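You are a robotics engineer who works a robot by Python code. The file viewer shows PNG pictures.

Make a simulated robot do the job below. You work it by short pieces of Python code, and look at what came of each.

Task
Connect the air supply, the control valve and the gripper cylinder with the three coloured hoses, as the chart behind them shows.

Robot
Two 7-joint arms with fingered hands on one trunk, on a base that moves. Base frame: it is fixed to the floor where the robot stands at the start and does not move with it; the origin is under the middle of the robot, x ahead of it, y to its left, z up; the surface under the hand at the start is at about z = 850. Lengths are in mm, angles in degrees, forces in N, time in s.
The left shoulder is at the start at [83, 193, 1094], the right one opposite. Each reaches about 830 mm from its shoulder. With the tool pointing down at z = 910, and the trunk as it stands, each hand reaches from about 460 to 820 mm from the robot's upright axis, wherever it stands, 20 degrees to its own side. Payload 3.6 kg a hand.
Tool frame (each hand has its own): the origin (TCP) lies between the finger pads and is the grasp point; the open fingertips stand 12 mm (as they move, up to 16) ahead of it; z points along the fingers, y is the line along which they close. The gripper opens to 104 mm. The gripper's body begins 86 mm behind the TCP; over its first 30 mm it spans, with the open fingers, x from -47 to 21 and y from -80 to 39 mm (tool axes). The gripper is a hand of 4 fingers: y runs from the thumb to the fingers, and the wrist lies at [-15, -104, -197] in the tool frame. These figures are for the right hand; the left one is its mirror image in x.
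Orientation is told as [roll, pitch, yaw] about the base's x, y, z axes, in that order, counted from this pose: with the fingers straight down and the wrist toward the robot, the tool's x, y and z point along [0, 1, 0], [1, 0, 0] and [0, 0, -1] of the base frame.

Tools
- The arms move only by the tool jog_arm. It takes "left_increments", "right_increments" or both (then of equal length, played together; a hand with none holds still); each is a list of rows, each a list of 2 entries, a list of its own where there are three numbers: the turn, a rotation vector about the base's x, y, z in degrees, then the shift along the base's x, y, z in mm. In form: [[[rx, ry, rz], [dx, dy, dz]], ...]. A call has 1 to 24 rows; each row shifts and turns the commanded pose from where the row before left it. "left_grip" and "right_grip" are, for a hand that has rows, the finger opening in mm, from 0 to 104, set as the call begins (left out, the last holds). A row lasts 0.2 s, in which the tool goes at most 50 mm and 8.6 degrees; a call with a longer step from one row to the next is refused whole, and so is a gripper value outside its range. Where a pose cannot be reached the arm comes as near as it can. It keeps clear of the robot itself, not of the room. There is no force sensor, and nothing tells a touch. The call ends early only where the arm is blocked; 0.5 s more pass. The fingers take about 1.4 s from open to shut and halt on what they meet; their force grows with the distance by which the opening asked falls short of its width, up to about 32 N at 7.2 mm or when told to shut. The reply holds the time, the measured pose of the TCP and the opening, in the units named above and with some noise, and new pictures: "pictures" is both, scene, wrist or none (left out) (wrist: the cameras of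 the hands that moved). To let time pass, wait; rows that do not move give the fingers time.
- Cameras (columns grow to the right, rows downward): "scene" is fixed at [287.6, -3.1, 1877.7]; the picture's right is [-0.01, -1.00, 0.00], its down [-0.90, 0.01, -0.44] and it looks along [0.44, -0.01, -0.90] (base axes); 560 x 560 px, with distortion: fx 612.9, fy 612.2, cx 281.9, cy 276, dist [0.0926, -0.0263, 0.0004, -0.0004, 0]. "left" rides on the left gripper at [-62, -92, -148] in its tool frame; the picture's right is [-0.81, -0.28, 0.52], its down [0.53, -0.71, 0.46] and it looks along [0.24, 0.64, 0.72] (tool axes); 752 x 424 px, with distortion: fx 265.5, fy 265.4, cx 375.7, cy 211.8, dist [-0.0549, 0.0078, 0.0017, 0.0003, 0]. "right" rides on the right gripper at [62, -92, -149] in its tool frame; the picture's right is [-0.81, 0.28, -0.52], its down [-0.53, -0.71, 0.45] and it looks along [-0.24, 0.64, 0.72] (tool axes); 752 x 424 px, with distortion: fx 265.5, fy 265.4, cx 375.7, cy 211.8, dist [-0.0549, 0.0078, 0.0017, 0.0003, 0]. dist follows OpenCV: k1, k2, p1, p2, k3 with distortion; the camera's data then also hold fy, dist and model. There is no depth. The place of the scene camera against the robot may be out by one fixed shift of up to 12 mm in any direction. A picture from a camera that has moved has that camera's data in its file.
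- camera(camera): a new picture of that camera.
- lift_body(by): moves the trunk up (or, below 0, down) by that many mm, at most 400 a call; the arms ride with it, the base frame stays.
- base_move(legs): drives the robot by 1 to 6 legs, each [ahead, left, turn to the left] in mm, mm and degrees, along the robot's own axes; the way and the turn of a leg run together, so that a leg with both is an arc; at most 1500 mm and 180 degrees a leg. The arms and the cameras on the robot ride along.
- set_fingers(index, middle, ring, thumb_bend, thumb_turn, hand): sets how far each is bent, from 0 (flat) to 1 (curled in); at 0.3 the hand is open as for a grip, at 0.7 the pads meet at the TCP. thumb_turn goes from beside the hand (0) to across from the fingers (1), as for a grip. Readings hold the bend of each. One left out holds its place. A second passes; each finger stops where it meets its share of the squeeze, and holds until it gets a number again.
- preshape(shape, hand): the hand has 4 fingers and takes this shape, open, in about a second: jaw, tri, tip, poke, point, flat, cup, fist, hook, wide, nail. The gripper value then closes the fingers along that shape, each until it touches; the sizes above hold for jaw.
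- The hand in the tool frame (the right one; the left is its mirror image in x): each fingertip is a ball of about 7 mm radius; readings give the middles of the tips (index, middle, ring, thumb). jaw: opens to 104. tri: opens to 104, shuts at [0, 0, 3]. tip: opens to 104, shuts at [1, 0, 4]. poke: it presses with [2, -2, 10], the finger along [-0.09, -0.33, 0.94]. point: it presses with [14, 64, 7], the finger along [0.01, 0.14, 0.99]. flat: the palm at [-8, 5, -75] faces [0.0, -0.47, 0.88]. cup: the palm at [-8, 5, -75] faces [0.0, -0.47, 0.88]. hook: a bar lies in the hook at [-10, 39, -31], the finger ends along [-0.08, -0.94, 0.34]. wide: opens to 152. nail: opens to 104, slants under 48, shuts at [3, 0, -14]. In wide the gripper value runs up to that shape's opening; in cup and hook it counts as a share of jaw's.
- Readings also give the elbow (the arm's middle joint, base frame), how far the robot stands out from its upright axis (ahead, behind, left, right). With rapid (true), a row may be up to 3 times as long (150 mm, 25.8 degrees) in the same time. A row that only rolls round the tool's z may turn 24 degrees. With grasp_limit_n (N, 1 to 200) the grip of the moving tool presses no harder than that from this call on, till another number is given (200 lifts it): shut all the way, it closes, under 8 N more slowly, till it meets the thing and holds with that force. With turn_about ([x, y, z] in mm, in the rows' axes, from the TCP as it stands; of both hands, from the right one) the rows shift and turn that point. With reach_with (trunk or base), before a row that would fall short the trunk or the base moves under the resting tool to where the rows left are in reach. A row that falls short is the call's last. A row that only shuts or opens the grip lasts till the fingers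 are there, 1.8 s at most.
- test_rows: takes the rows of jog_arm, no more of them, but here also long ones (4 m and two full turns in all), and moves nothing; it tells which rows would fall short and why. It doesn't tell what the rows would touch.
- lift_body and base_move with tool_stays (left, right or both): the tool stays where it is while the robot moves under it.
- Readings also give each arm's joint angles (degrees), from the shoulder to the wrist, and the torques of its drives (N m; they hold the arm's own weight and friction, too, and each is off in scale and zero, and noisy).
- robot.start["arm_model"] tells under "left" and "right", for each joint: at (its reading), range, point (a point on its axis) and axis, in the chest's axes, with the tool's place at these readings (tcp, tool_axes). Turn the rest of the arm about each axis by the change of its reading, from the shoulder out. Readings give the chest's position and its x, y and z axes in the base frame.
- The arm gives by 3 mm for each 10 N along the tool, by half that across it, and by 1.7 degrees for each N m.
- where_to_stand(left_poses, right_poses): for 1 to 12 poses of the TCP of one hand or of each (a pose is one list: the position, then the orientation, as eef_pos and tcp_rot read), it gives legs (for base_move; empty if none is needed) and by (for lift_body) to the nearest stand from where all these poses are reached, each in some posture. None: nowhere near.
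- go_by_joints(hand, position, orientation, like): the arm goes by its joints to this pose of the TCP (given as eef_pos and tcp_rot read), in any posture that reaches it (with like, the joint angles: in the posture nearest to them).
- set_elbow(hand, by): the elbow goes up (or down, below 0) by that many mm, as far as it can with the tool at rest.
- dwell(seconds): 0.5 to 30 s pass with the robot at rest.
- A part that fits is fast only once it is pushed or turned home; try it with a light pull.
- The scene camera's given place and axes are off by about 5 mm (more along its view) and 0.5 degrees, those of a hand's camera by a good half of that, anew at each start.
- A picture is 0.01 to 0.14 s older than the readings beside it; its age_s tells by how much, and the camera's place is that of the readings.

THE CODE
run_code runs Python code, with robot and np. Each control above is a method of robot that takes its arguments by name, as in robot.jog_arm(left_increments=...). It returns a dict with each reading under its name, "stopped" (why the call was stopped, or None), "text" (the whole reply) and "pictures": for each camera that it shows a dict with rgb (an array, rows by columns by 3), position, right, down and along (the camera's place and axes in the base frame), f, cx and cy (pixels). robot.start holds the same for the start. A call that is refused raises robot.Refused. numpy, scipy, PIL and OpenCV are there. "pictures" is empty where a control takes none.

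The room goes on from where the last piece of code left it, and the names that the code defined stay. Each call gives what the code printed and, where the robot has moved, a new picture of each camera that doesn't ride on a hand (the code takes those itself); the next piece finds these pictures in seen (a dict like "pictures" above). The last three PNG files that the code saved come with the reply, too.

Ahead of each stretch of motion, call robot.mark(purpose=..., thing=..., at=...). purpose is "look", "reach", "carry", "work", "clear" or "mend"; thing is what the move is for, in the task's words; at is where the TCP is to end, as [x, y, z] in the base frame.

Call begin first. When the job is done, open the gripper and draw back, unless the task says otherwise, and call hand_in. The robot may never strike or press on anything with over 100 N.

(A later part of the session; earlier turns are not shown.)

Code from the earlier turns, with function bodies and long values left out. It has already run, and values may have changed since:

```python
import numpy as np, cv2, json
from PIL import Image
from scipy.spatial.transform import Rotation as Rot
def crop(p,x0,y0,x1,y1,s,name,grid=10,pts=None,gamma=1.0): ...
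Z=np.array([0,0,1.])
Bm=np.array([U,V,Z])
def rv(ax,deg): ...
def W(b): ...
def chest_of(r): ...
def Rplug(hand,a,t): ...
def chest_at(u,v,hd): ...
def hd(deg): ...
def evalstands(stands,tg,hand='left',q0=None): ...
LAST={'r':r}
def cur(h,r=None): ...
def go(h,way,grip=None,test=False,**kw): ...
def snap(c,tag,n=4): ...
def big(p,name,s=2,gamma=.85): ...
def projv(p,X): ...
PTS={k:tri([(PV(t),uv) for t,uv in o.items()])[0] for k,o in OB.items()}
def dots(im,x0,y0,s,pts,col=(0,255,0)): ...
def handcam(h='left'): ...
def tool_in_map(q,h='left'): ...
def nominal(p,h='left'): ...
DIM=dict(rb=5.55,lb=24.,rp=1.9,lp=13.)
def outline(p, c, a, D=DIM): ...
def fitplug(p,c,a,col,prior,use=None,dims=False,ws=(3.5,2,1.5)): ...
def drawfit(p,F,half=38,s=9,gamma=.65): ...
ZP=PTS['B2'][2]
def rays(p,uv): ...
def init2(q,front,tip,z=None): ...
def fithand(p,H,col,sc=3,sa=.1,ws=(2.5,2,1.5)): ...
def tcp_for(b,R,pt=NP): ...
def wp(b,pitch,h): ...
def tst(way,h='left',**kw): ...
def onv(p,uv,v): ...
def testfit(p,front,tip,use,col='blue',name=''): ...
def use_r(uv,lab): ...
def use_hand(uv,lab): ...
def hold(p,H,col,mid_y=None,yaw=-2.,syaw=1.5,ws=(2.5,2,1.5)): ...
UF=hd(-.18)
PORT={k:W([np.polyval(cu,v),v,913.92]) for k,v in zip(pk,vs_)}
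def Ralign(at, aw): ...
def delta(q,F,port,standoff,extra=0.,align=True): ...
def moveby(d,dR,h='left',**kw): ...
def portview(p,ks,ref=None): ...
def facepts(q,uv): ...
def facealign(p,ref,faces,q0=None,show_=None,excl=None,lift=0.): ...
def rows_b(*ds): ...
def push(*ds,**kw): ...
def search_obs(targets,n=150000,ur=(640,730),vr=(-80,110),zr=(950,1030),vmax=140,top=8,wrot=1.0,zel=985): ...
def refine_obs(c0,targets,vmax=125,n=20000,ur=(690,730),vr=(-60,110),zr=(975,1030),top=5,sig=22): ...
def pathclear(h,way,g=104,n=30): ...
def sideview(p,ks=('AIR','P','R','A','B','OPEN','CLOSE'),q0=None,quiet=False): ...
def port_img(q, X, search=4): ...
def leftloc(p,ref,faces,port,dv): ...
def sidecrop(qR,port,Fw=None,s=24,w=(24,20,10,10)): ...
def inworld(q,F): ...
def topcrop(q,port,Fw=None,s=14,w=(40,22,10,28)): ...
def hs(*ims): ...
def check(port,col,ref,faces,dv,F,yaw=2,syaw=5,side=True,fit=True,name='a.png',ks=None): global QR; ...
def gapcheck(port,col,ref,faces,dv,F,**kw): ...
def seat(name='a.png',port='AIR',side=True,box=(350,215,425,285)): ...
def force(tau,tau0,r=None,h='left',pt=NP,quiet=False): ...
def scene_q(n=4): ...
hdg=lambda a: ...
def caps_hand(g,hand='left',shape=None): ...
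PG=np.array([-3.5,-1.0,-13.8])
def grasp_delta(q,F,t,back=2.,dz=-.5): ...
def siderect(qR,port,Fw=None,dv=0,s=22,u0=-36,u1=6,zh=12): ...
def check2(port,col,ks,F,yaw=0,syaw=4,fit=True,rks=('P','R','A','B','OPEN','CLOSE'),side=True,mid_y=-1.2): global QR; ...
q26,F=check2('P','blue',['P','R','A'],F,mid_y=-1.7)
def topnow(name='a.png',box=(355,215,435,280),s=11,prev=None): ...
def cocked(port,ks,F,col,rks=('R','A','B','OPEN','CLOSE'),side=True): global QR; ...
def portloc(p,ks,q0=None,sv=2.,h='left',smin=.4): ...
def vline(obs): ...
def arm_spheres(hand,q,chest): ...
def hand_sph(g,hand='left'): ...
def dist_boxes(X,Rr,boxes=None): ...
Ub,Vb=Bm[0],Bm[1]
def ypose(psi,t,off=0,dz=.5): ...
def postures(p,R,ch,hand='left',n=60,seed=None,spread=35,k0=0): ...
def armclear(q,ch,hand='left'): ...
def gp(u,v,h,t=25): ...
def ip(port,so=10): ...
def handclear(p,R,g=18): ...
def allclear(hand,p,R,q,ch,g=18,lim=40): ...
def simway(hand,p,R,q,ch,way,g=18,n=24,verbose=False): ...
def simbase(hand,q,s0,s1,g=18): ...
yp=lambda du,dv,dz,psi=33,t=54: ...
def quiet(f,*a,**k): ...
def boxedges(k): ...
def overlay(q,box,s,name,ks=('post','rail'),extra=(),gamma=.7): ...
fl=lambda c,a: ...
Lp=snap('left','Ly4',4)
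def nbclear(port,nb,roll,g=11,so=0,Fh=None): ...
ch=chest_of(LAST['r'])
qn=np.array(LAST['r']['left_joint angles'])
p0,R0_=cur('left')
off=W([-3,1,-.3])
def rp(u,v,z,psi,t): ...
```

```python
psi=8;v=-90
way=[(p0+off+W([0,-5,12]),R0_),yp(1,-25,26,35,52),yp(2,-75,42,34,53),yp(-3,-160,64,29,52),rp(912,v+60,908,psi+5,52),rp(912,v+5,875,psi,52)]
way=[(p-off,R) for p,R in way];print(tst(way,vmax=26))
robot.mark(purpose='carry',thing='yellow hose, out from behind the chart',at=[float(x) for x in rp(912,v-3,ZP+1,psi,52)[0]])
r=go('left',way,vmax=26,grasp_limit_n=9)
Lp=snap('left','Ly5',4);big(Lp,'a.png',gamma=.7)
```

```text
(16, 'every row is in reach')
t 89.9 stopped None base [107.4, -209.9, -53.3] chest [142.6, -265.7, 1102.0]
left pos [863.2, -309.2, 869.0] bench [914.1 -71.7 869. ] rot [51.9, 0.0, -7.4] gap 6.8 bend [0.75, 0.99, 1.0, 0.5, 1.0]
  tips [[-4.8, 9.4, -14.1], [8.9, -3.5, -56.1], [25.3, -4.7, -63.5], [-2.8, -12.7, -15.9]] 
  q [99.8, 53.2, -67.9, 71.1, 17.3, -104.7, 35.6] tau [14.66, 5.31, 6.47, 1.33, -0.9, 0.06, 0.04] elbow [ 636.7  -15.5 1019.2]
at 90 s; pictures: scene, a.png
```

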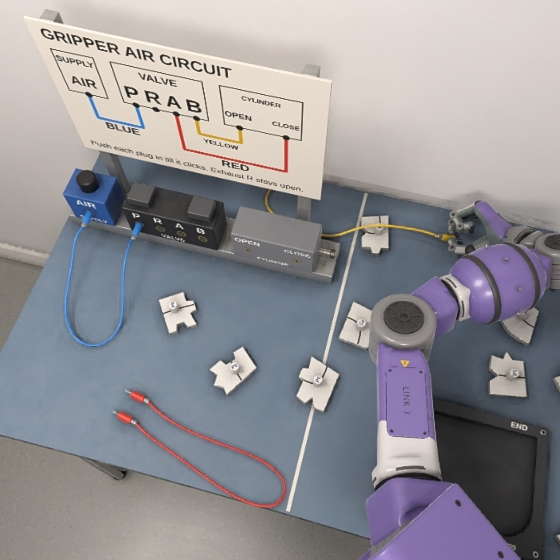

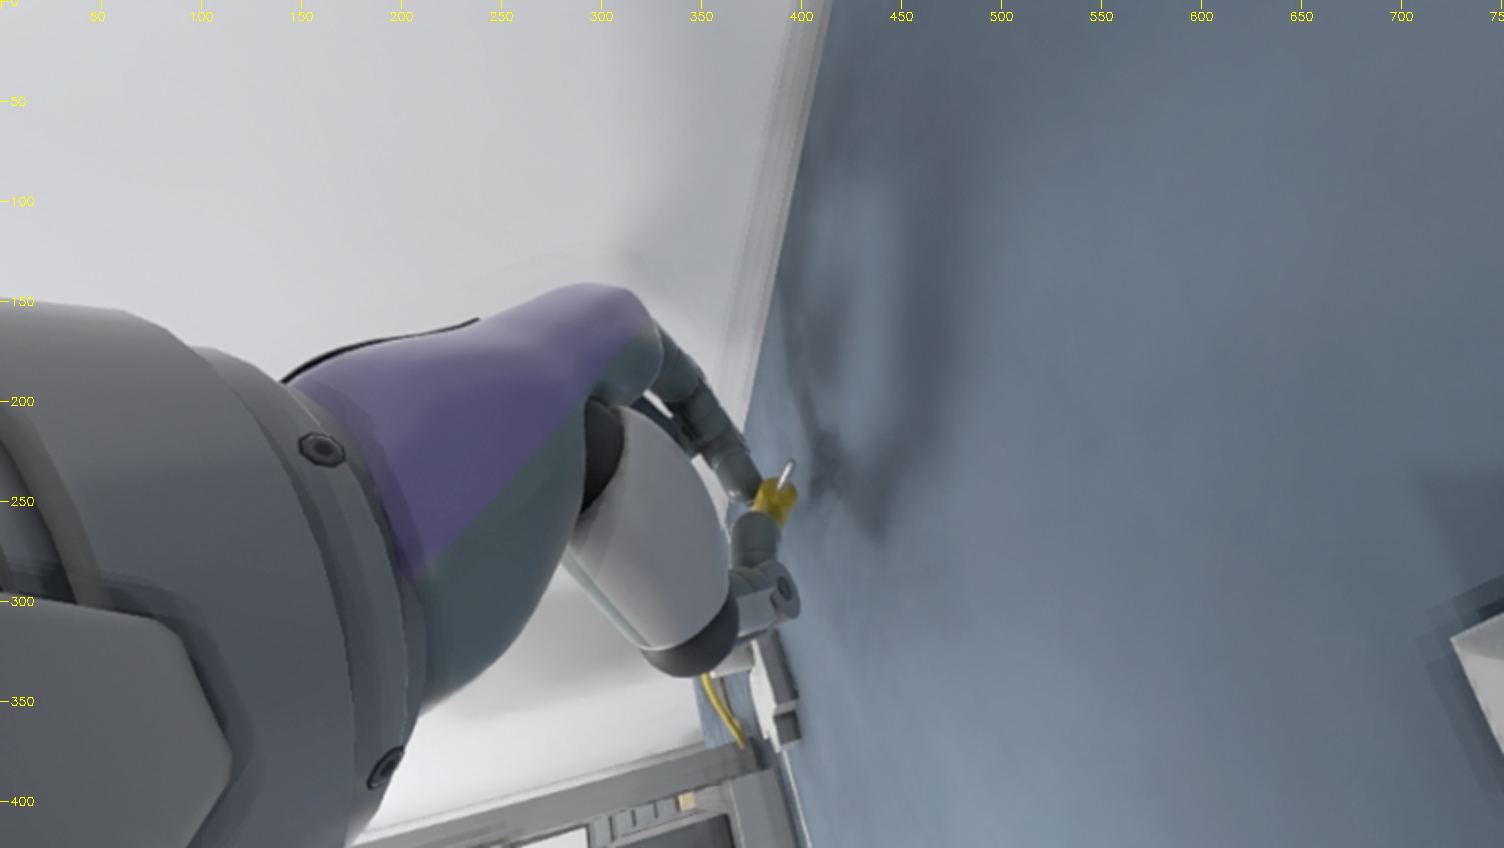

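```python
S=scene_q(4);crop(S,240,170,480,290,6,'a.png',gamma=.8)
hc=dict(handcam(),rgb=Lp['rgb']);p0,R0_=cur('left')
at=R0_.T@hd(-82);G=fitplug(hc,PG+at*11+[-3,0,2],at,'yellow',lambda c,a:[((c-12*a)[1]+1.5)/.5,a[1]/.1],use=lambda uv,lab:(uv[:,1]<252)*1.)
print(G['c'],G['c']-12*G['a'],'world axis',Bm@R0_@G['a'],'mid rel PG (u,v,z)',Bm@R0_@(G['c']-12*G['a']-PG));Image.fromarray(drawfit(hc,G,30,14)).save('b.png')
```

```text
[-13.   -0.6 -16.2] [-5.7 -1.5 -6.7] world axis [ 0.2 -1.   0. ] mid rel PG (u,v,z) [-1.1  4.1 -6.1]
at 90 s; pictures: a.png, b.png
```

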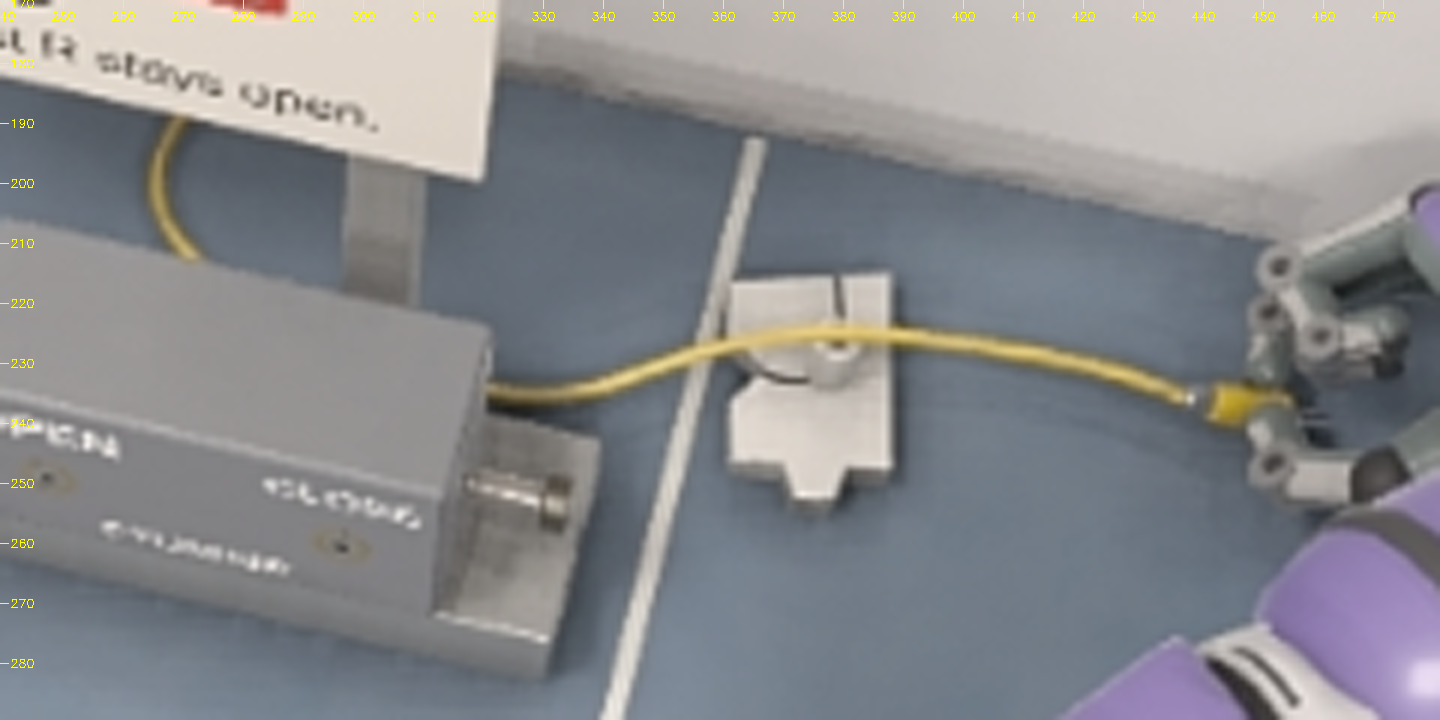

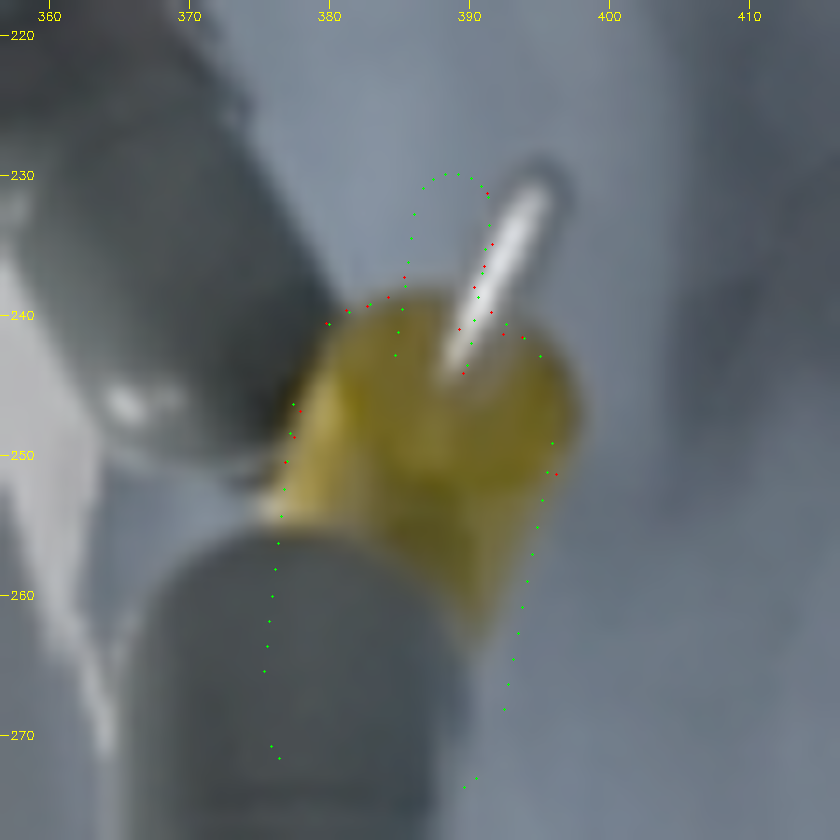

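```python
way=[rp(919,-97,866,psi,52),rp(920,-101,ZP+3.5,psi,52)];way=[(p-off,R) for p,R in way]
r=go('left',way,vmax=14)
r=push((0,0,0),(0,0,0),left_grip=26)
Lp=snap('left','Ly6',4);S=scene_q(4);Image.fromarray(hs(crop(Lp,330,200,440,310,6,None,gamma=.7),crop(S,310,170,490,280,6,None,gamma=.8))).save('a.png')
```

```text
t 90.8 stopped None base [107.4, -209.9, -53.3] chest [142.3, -265.5, 1102.1]
left pos [866.8, -327.4, 856.9] bench [922.3 -88.4 856.9] rot [51.9, 0.0, -7.3] gap 6.9 bend [0.75, 0.99, 1.0, 0.5, 1.0]
  tips [[-4.8, 9.4, -14.1], [8.9, -3.5, -56.1], [25.3, -4.7, -63.5], [-1.2, -11.8, -15.8]] 
  q [100.1, 48.7, -68.2, 64.9, 15.9, -102.6, 35.8] tau [15.0, 3.88, 5.81, 1.18, -0.66, 0.18, 0.19] elbow [ 643.4  -36.5 1010.5]
t 92.6 stopped None base [107.4, -209.9, -53.3] chest [142.6, -265.7, 1102.0]
left pos [867.1, -328.5, 856.3] bench [922.9 -89.3 856.3] rot [51.8, 0.1, -7.5] gap 26.0 bend [0.71, 0.93, 0.95, 0.5, 1.0]
  tips [[-2.3, 20.5, -14.1], [9.3, -3.4, -47.8], [25.4, -7.3, -55.5], [-2.5, -20.2, -15.3]] 
  q [100.0, 48.8, -68.3, 64.9, 15.9, -102.5, 35.8] tau [16.07, 4.84, 5.9, 1.67, -0.91, 0.05, 0.15] elbow [ 643.4  -36.5 1010.5]
  asked [0, 0, 0] went [0.58, -0.98, -0.6]
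at 93 s; pictures: scene, a.png
```

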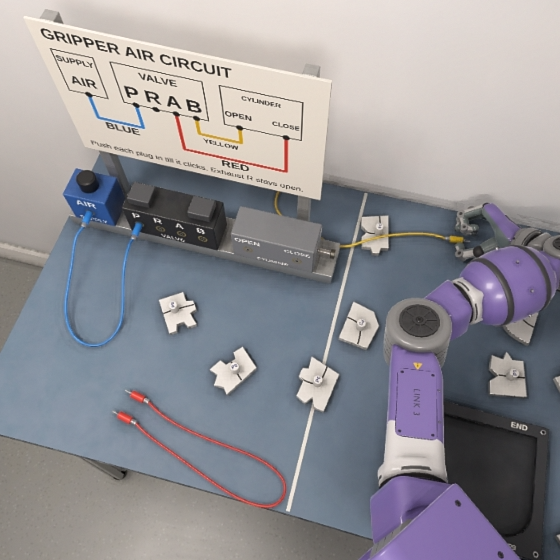

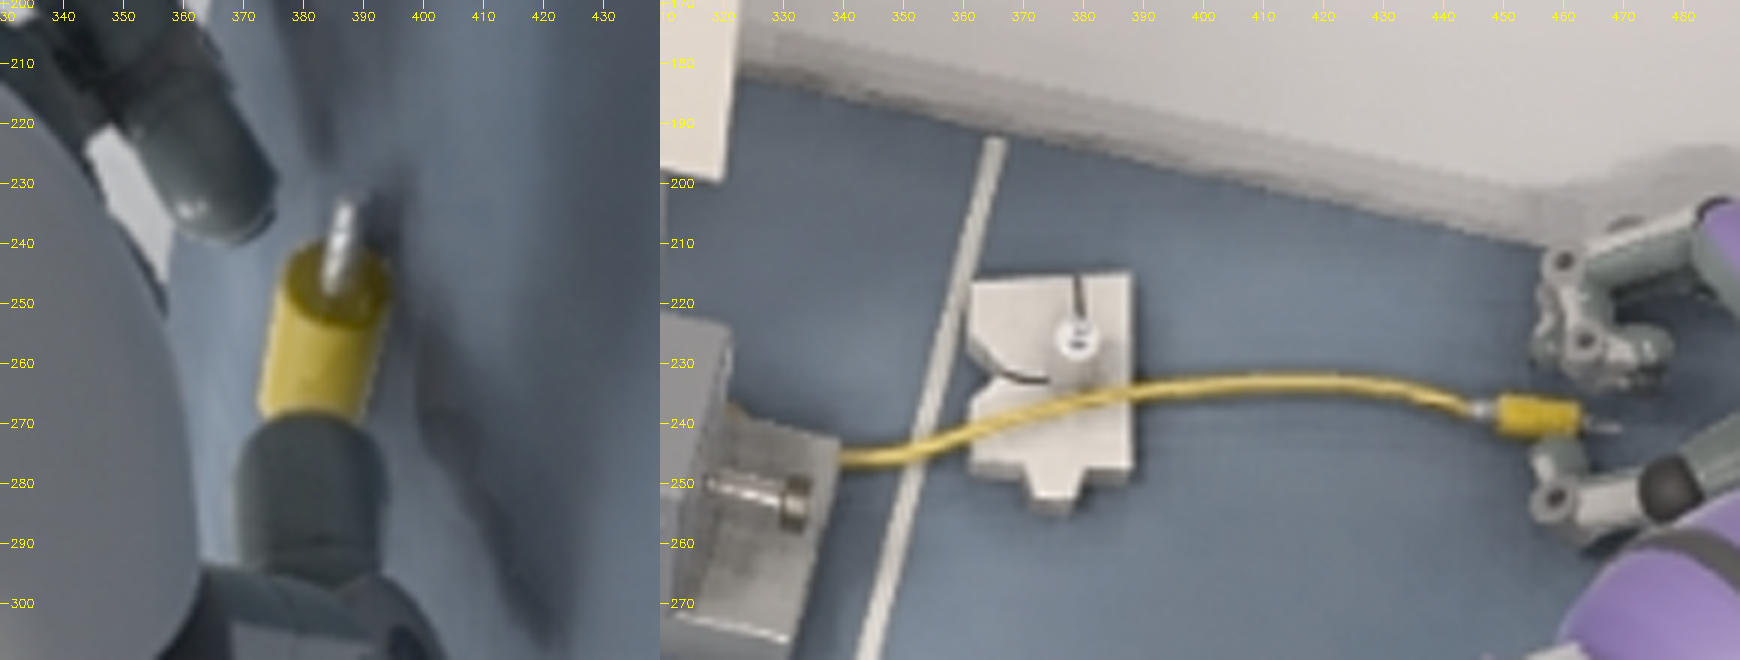

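```python
q=nominal(Lp);fl=lambda c,a:[(c[2]-ZP)/.3,a[2]/.02]
c,a_=init2(q,(385.3,246.7),(387.3,232.5));G=fitplug(q,c,a_,'yellow',fl,use=lambda uv,lab:(uv[:,1]<267)*1.)
print(Bm@(G['c']-12*G['a']),hdg(G['a']),G['a'][2],G['rms'])
cs,as_=init2(S,(462.5,239),(469.5,240.7));GS=fitplug(S,cs,hd(-78),'yellow',fl,ws=(2,1.5,1.2));print('scene',Bm@(GS['c']-12*GS['a']),hdg(GS['a']))
Image.fromarray(hs(drawfit(q,G,30,12),drawfit(S,GS,20,18))).save('a.png')
a,b=tool_in_map(q);p0,R0_=cur('left');print(Bm@a,Bm@(a-p0))
```

```text
[922.1 -94.6 853.4] -85.52984024658497 0.013397254032382209 0.07644034607697148
scene [920.2 -98.3 857.5] -84.8148233940218
[919.6 -90.3 853.9] [-3.3 -0.9 -2.4]
at 93 s; pictures: a.png
```

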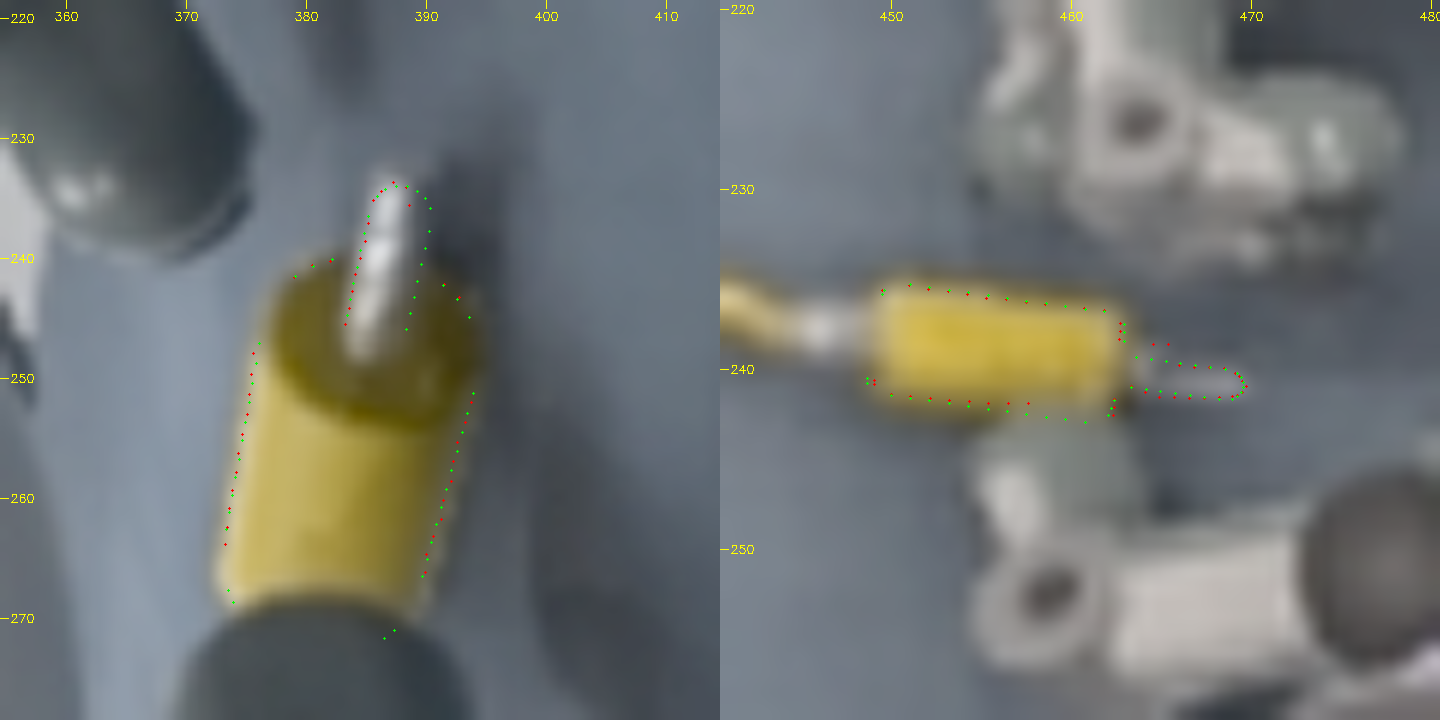

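```python
off=W([-3,.5,0]);ch=chest_of(LAST['r']);qn=np.array(LAST['r']['left_joint angles'])
gY=gp(920.3,-98,-85,23)
def pp(u,v,z,h,t):
    R=Rplug('left',hd(h),t);return W([u,v,z])-R@PG,R
way=[pp(920,-100,868,-83,-45),pp(920,-98,874,-84,-15),(gY[0]+Z*12,gY[1])]
simway('left',p0+off,R0_,qn,(ch[0]+off,ch[1]),way,g=24,n=10);way=[(p-off,R) for p,R in way];print(tst(way))
robot.mark(purpose='reach',thing='yellow hose plug',at=[float(x) for x in gY[0]])
r=go('left',way,grip=22)
Lp=snap('left','Ly7',4);q=nominal(Lp);q['position']=q['position']+W([0,1.4,2.4])
im=crop(Lp,320,190,450,320,8,None,gamma=.7);dots(im,320,190,8,outline(q,GS['c'],GS['a'],DIM)[0]);Image.fromarray(im).save('a.png')
```

```text
margin 15 q [78.0, 85.0, -52.0, 86.0, 72.0, -42.0, 58.0] {'wall': 16, 'table': 12}
(11, 'every row is in reach')
t 95.3 stopped None base [107.4, -209.9, -53.3] chest [142.8, -267.8, 1100.0]
left pos [865.6, -337.9, 854.3] bench [923.9 -98.8 854.3] rot [-22.9, 0.4, -10.0] gap 22.2 bend [0.72, 0.93, 0.95, 0.5, 1.0]
  tips [[-2.4, 20.0, -12.9], [9.3, -3.4, -47.8], [24.6, -7.3, -54.8], [-2.1, -19.3, -14.5]] 
  q [72.3, 84.5, -44.9, 85.5, 71.2, -43.6, 57.7] tau [8.74, 12.7, 8.05, 0.19, -0.13, 0.86, 0.02] elbow [ 569.8  133.  1063. ]
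at 95 s; pictures: scene, a.png
```

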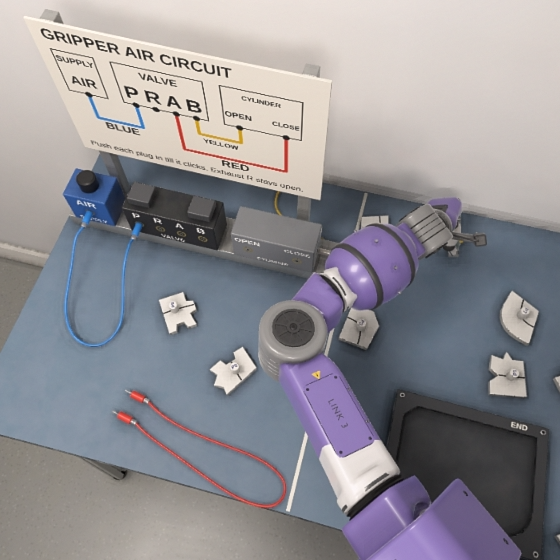

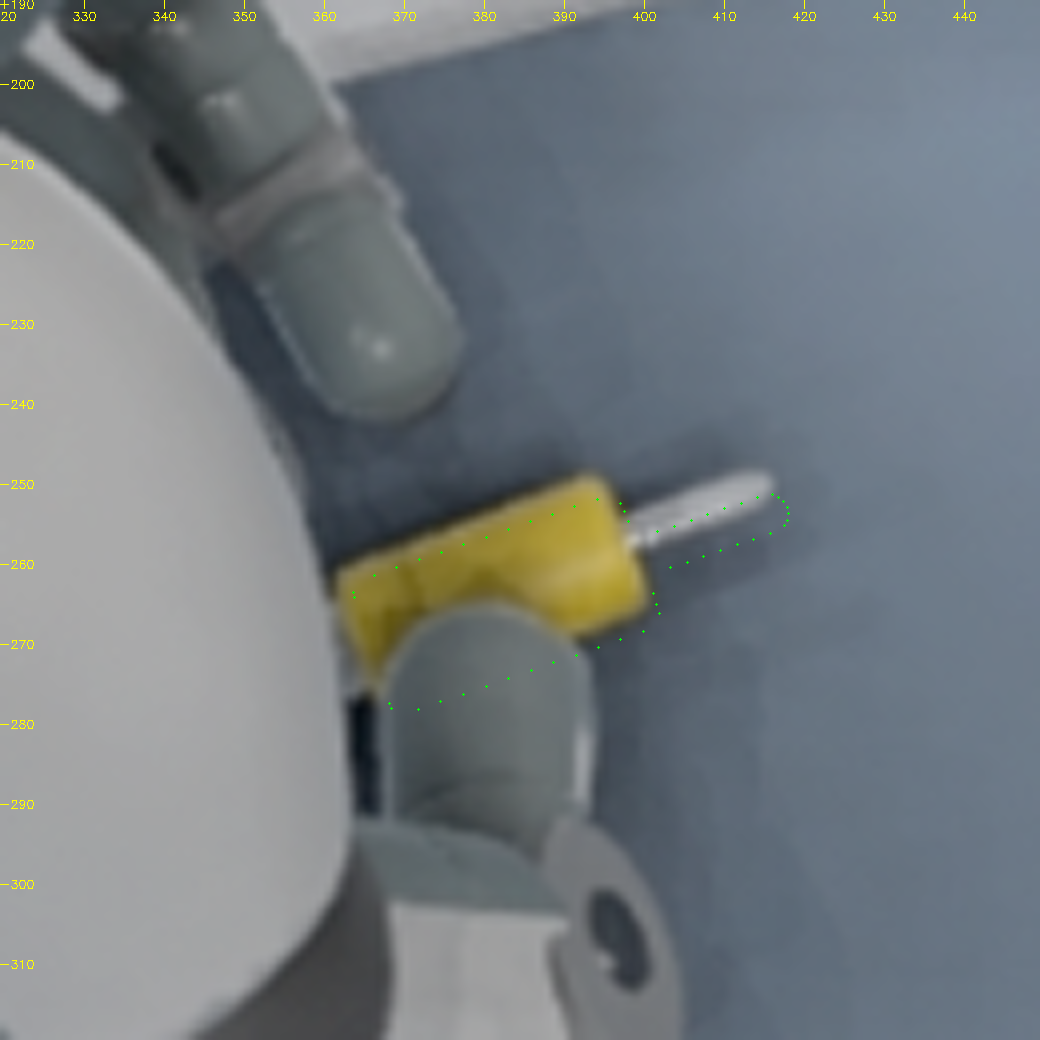

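```python
q=nominal(Lp)
c,a_=init2(q,(397.5,257),(416,250),z=ZP-2)
us=lambda uv,lab:(((uv[:,0]-380)**2+(uv[:,1]-279)**2>16.5**2)&(uv[:,0]>361))*1.
for sz in(.2,5):
    G=fitplug(q,c,a_,'yellow',lambda c,a:[(c[2]-ZP+2)/sz,a[2]/.03],use=us);print(Bm@(G['c']-12*G['a']),hdg(G['a']),G['a'][2],G['rms'],G['n'])
    d,dR=grasp_delta(q,G,23);print(' delta',Bm@d,Rot.from_matrix(dR).as_rotvec(degrees=True))
Image.fromarray(drawfit(q,G,36,12)).save('a.png')
```

```text
[921.6 -98.8 855.4] -82.25655994832906 0.011563909468751483 0.1585630436683651 43
 delta [  1.    1.1 -13.9] [-0.8 -0.3  2.7]
[921.2 -98.8 856.1] -82.21686467310523 0.01311819247222257 0.13515617273157565 43
 delta [  0.6   1.1 -13.2] [-0.9 -0.2  2.7]
at 95 s; pictures: a.png
```

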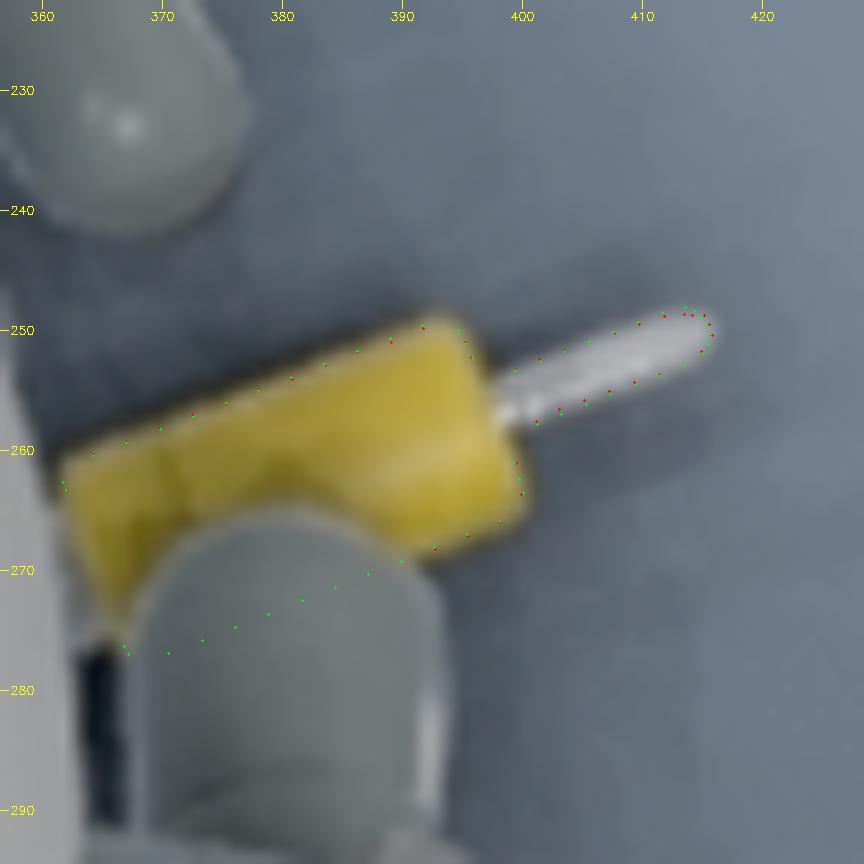

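```python
d=W([.8,1.1,-13.7]);tau0=np.array(LAST['r']['left_joint torques'])
r=moveby(d,dR,n=3);force(r['left_joint torques'],tau0)
L1=snap('left','Ly8',3)
r=push((0,0,0),left_grip=0,grasp_limit_n=5)
L2=snap('left','Ly9',3);Image.fromarray(hs(crop(L1,340,215,430,295,9,None,gamma=.7),crop(L2,340,215,430,295,9,None,gamma=.7))).save('a.png')
```

```text
t 96.2 stopped None base [107.4, -209.9, -53.3] chest [142.3, -267.8, 1100.0]
left pos [867.3, -337.6, 843.5] bench [925.5 -98.1 843.5] rot [-24.0, -0.3, -7.6] gap 22.0 bend [0.72, 0.93, 0.95, 0.5, 1.0]
  tips [[-3.4, 17.7, -14.4], [9.3, -3.4, -47.8], [24.6, -7.3, -54.8], [-3.1, -18.7, -15.0]] 
  q [70.5, 84.6, -45.7, 86.4, 67.2, -41.2, 64.1] tau [7.18, 11.42, 6.09, -0.21, -0.27, 0.09, -0.1] elbow [ 566.2  134.8 1062.9]
hand pushes with (u,v,z) N [ 0.2  1.  -4.4] +- [1.1 0.6 0.9] res [ 1.2 -1.1  0.3  0.4 -0.7 -0.7 -0.2]
t 96.9 stopped None base [107.4, -209.9, -53.3] chest [142.5, -267.7, 1100.0]
left pos [867.0, -336.8, 844.0] bench [925.  -97.4 844. ] rot [-23.9, -0.3, -7.6] gap 12.6 bend [0.74, 0.93, 0.95, 0.5, 1.0]
  tips [[-3.4, 11.1, -13.4], [9.3, -3.4, -47.8], [24.6, -7.3, -54.8], [-2.9, -14.1, -15.8]] 
  q [70.5, 84.6, -45.7, 86.4, 67.1, -41.2, 64.1] tau [6.39, 11.02, 5.85, 0.19, -0.21, 0.25, -0.02] elbow [ 566.2  134.8 1062.9]
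  asked [0, 0, 0] went [-0.5, 0.69, 0.5]
at 97 s; pictures: scene, a.png
```

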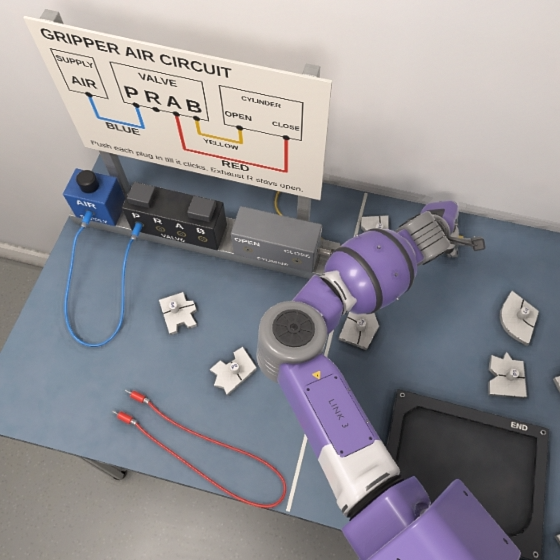

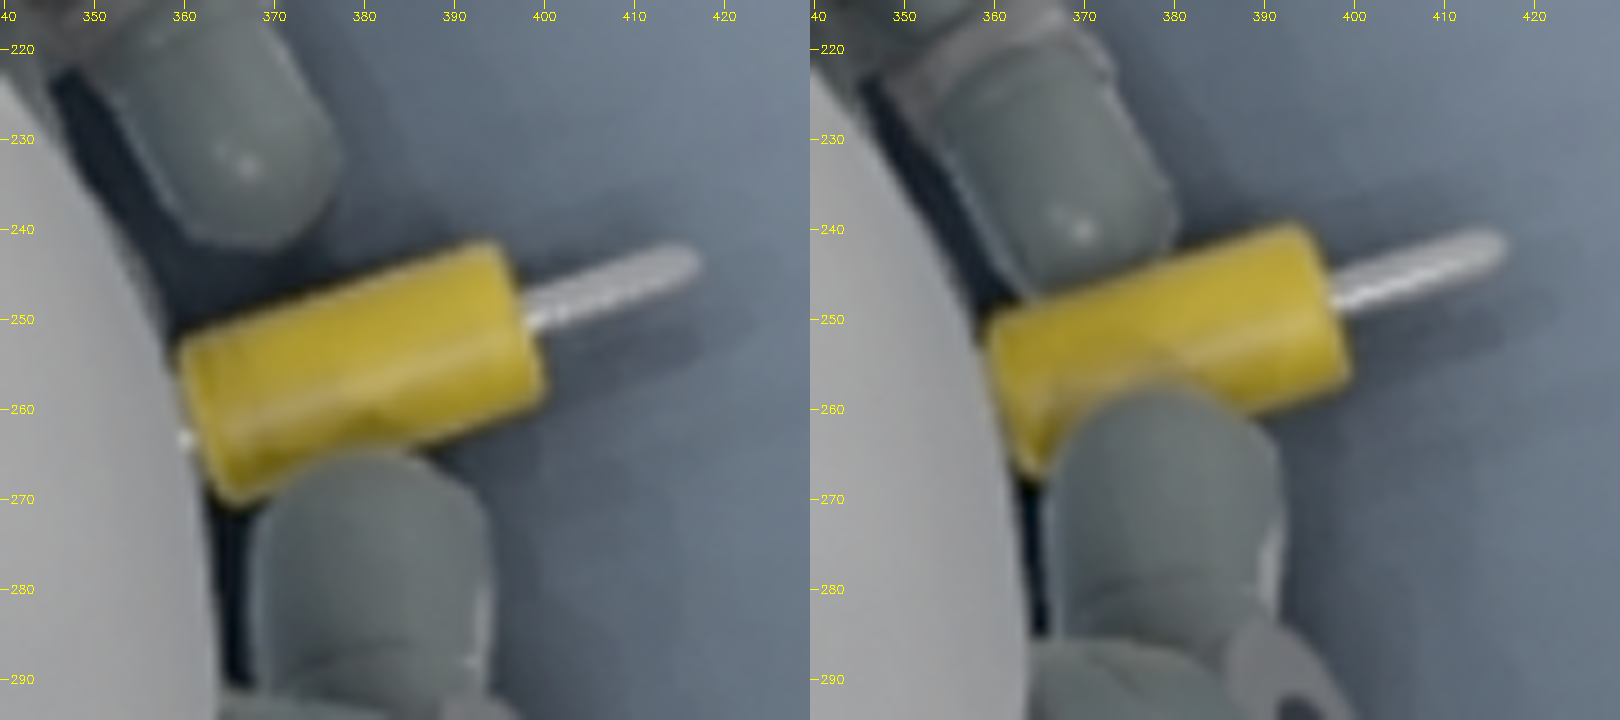

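```python
T=21
robot.mark(purpose='carry',thing='yellow hose plug to valve port B',at=[float(x) for x in ip('B')[0]])
r=push((0,0,6),(0,0,8),(0,0,8),grasp_limit_n=8,left_grip=0)
Lp=snap('left','Ly10',4)
H0=dict(c=PG+np.array([-np.cos(.4),0,np.sin(.4)])*14,a=np.array([-np.cos(.4),0,np.sin(.4)]))
Fy,im=hold(Lp,H0,'yellow',-1.4,yaw=0,syaw=3);Image.fromarray(im).save('a.png')
ch=chest_of(LAST['r']);qn=np.array(LAST['r']['left_joint angles']);p0,R0_=cur('left')
wayA=[wp([915,-75,960],15,-78),wp([910,-30,1120],40,-62),wp([905,10,1290],56,-48),wp([900,55,1410],60,-40)]
p,R,q_=simway('left',p0,R0_,qn,ch,wayA,g=10);print(tst(wayA,vmax=35))
wayB=[wp([810,45,1410],60,-38),wp([728,115,1410],60,-35)]
p,R,q_=simway('left',p,R,q_,ch,wayB,g=10,n=8)
wayC=[wp([728,125,1355],60,-35),wp([705,210,1240],52,-30),wp([680,310,1090],30,-15),wp([700,350,960],8,-3),ip('B',25)]
simway('left',p,R,q_,ch,wayC,g=10,verbose=True)
```

```text
t 97.9 stopped None base [107.4, -209.9, -53.3] chest [142.8, -267.8, 1100.0]
left pos [865.4, -336.9, 862.8] bench [923.5 -97.9 862.8] rot [-23.7, 0.0, -7.5] gap 6.5 bend [0.74, 0.98, 0.99, 0.5, 1.0]
  tips [[-4.3, 9.8, -13.5], [8.6, -2.8, -53.8], [24.7, -5.4, -61.5], [-3.7, -13.1, -15.4]] 
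  q [71.8, 85.5, -44.3, 87.4, 68.5, -44.0, 63.0] tau [9.07, 12.19, 8.17, 0.09, -0.25, 0.78, 0.05] elbow [ 565.   139.1 1067.4]
  asked [0, 0, 22] went [-1.52, -0.52, 18.8]
in hand: mid [ -4.3  -1.1 -11.4] tip [-27.9  -2.9  -1.5] tilt 22.8 yaw -3.9 rms 0.16 n 42 tip px [418.1 245.3]
margin 33 q [58.0, 114.0, 13.0, 74.0, 76.0, -54.0, 106.0] {'wall': 25}
(18, 'every row is in reach')
margin 30 q [106.0, 111.0, -2.0, 99.0, 69.0, -85.0, 106.0] {}
   [739.0, 112.0, 1380.0] [119.0, 110.0, -14.0, 104.0, 68.0, -85.0, 105.0] {}
   [739.0, 116.0, 1355.0] [128.0, 113.0, -26.0, 108.0, 69.0, -82.0, 106.0] {}
   [736.0, 129.0, 1334.0] [132.0, 118.0, -32.0, 110.0, 71.0, -79.0, 105.0] {}
   [732.0, 144.0, 1314.0] [135.0, 122.0, -37.0, 111.0, 72.0, -78.0, 104.0] {}
   [728.0, 159.0, 1293.0] [138.0, 125.0, -41.0, 112.0, 72.0, -76.0, 102.0] {}
   [724.0, 173.0, 1273.0] [140.0, 128.0, -44.0, 113.0, 73.0, -75.0, 99.0] {}
   [720.0, 188.0, 1253.0] [143.0, 131.0, -47.0, 113.0, 73.0, -75.0, 97.0] {}
   [716.0, 203.0, 1233.0] [146.0, 133.0, -50.0, 113.0, 73.0, -74.0, 94.0] {}
   [713.0, 217.0, 1212.0] [147.0, 135.0, -52.0, 114.0, 71.0, -75.0, 92.0] {}
   [709.0, 231.0, 1192.0] [148.0, 136.0, -54.0, 114.0, 70.0, -76.0, 91.0] {}
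   [705.0, 245.0, 1171.0] [149.0, 138.0, -56.0, 114.0, 68.0, -78.0, 89.0] {}
   [702.0, 259.0, 1150.0] [150.0, 139.0, -58.0, 114.0, 66.0, -79.0, 87.0] {}
   [698.0, 273.0, 1129.0] [150.0, 141.0, -60.0, 114.0, 63.0, -79.0, 86.0] {}
   [694.0, 287.0, 1109.0] [151.0, 142.0, -62.0, 113.0, 61.0, -80.0, 85.0] {}
   [691.0, 301.0, 1088.0] [151.0, 143.0, -65.0, 113.0, 58.0, -80.0, 83.0] {}
   [690.0, 312.0, 1065.0] [151.0, 144.0, -68.0, 112.0, 55.0, -80.0, 84.0] {}
   [693.0, 319.0, 1041.0] [150.0, 144.0, -71.0, 112.0, 52.0, -80.0, 85.0] {}
   [696.0, 327.0, 1018.0] [147.0, 143.0, -75.0, 110.0, 50.0, -80.0, 87.0] {}
   [699.0, 335.0, 994.0] [145.0, 143.0, -78.0, 109.0, 48.0, -80.0, 90.0] {}
   [701.0, 342.0, 970.0] [142.0, 142.0, -82.0, 107.0, 46.0, -79.0, 93.0] {}
   [704.0, 350.0, 946.0] [138.0, 140.0, -86.0, 104.0, 45.0, -79.0, 96.0] {}
   [709.0, 350.0, 931.0] [134.0, 137.0, -88.0, 102.0, 46.0, -80.0, 99.0] {}
   [713.0, 351.0, 916.0] [131.0, 133.0, -90.0, 98.0, 47.0, -81.0, 102.0] {}
   [717.0, 352.0, 901.0] [127.0, 130.0, -91.0, 95.0, 49.0, -82.0, 104.0] {}
margin 3 q [127.0, 130.0, -91.0, 95.0, 49.0, -82.0, 104.0] {}
at 98 s; pictures: scene, a.png
```

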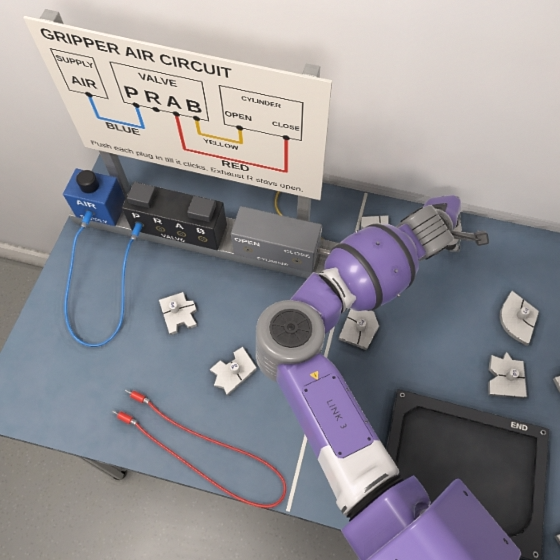

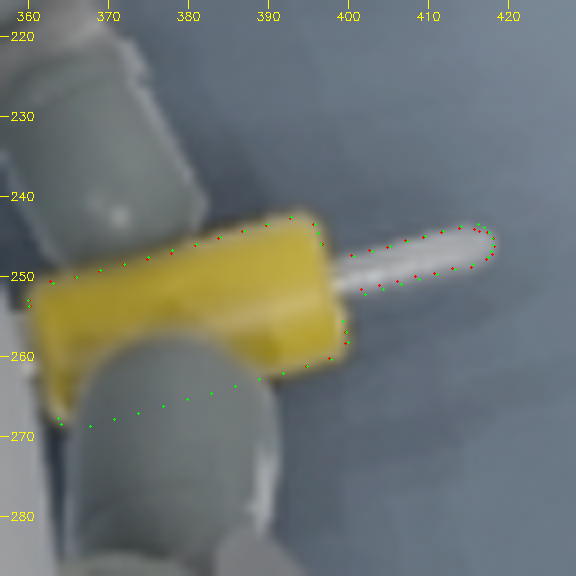

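```python
r=go('left',wayA,vmax=33,grip=0,grasp_limit_n=25)
Lp=snap('left','Ly11',4);Fy,im=hold(Lp,Fy,'yellow',-1.4,yaw=-2,syaw=3)
S=scene_q(2);Image.fromarray(hs(im,crop(S,230,20,480,300,3,None,50,gamma=.8))).save('a.png');big(Lp,'b.png',s=1)
```

```text
t 102.1 stopped None base [107.4, -209.9, -53.3] chest [142.9, -267.8, 1099.6]
left pos [890.9, -195.8, 1406.2] bench [ 911.1   45.  1406.2] rot [-80.8, 0.3, 35.0] gap 5.0 bend [0.75, 1.0, 1.0, 0.5, 1.0]
  tips [[-4.4, 8.8, -12.9], [8.8, -2.3, -58.0], [25.6, -4.8, -66.7], [-3.7, -11.9, -15.1]] 
  q [58.6, 121.0, 2.6, 74.1, 84.0, -46.7, 108.3] tau [4.1, 14.19, 6.08, -1.37, -0.51, 1.17, 0.04] elbow [ 471.7  155.5 1248.7]
in hand: mid [ -4.8  -1.3 -11.2] tip [-27.8  -1.6   0.1] tilt 26.2 yaw -0.7 rms 0.30 n 23 tip px [418.2 244.7]
at 105 s; pictures: scene, a.png, b.png
```

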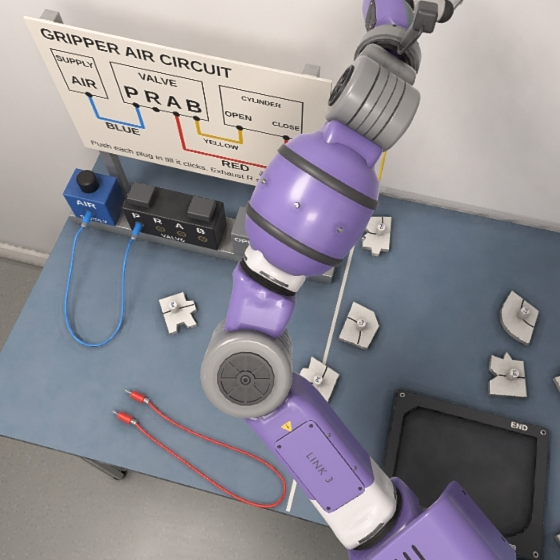

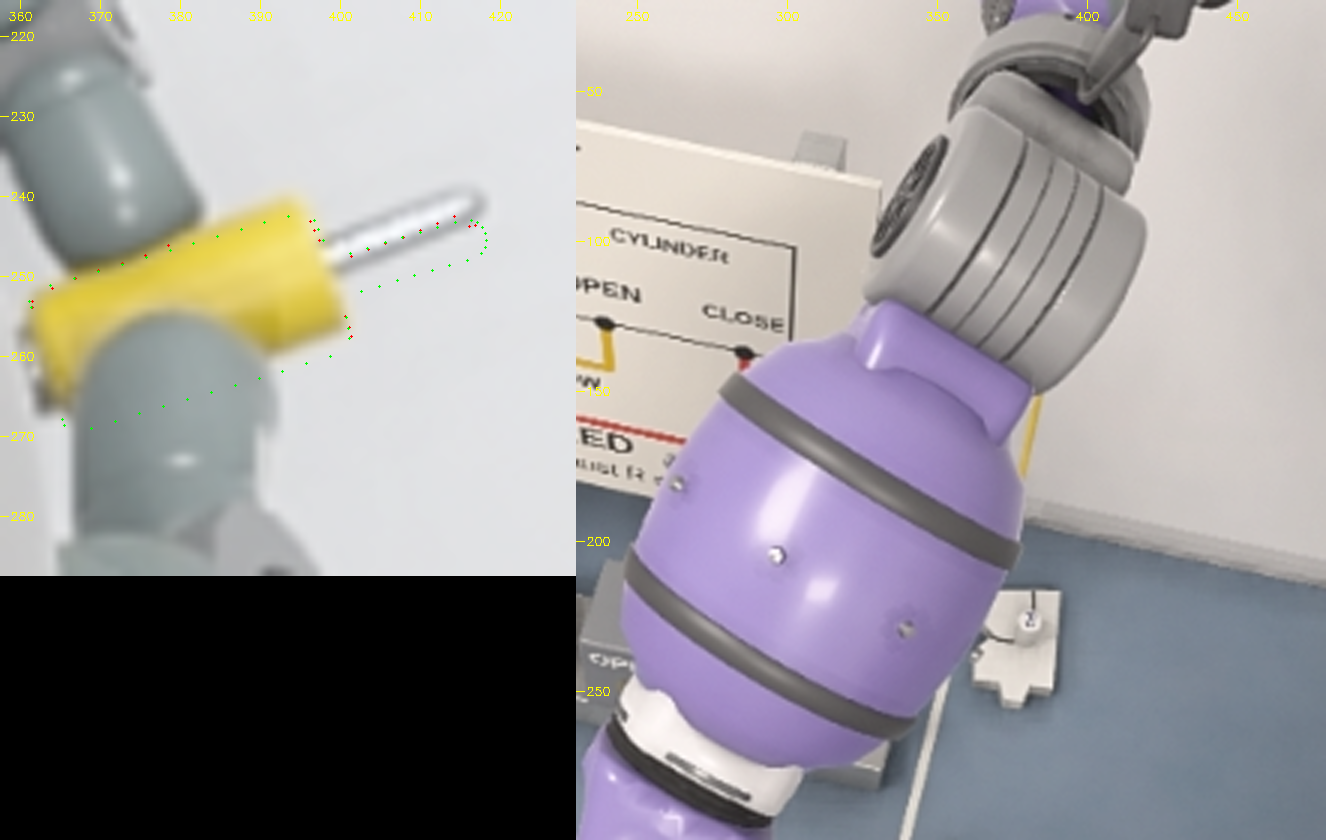

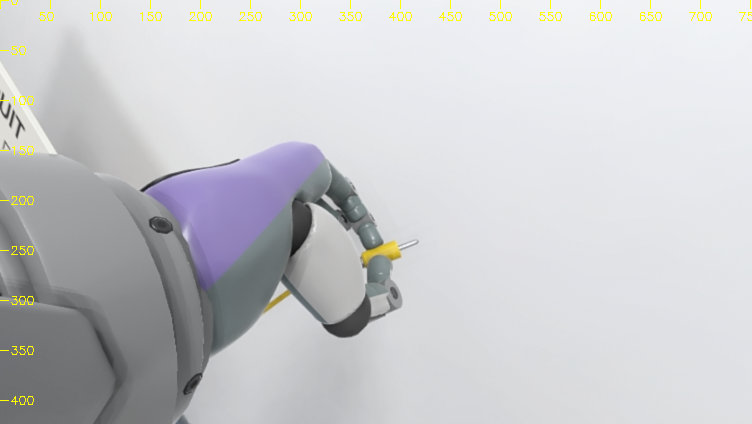

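```python
Rp=snap('right','Rx',2);S=scene_q(1)
Image.fromarray(hs(crop(Rp,0,0,160,160,6,None,20,gamma=.8),crop(S,330,130,430,270,6,None,20,gamma=.8))).save('a.png')
q=nominal(Rp,'right');print(projv(q,W([880,70,900])),projv(q,PTS['kP4']),projv(S,W([880,70,900])),projv(S,W([880,70,1050])),projv(S,W([880,70,1100])))
```

```text
[-32.3   7.1] [-3.8 41.7] [366.3 226. ] [377.5 178.5] [382.  159.6]
at 106 s; pictures: a.png
```

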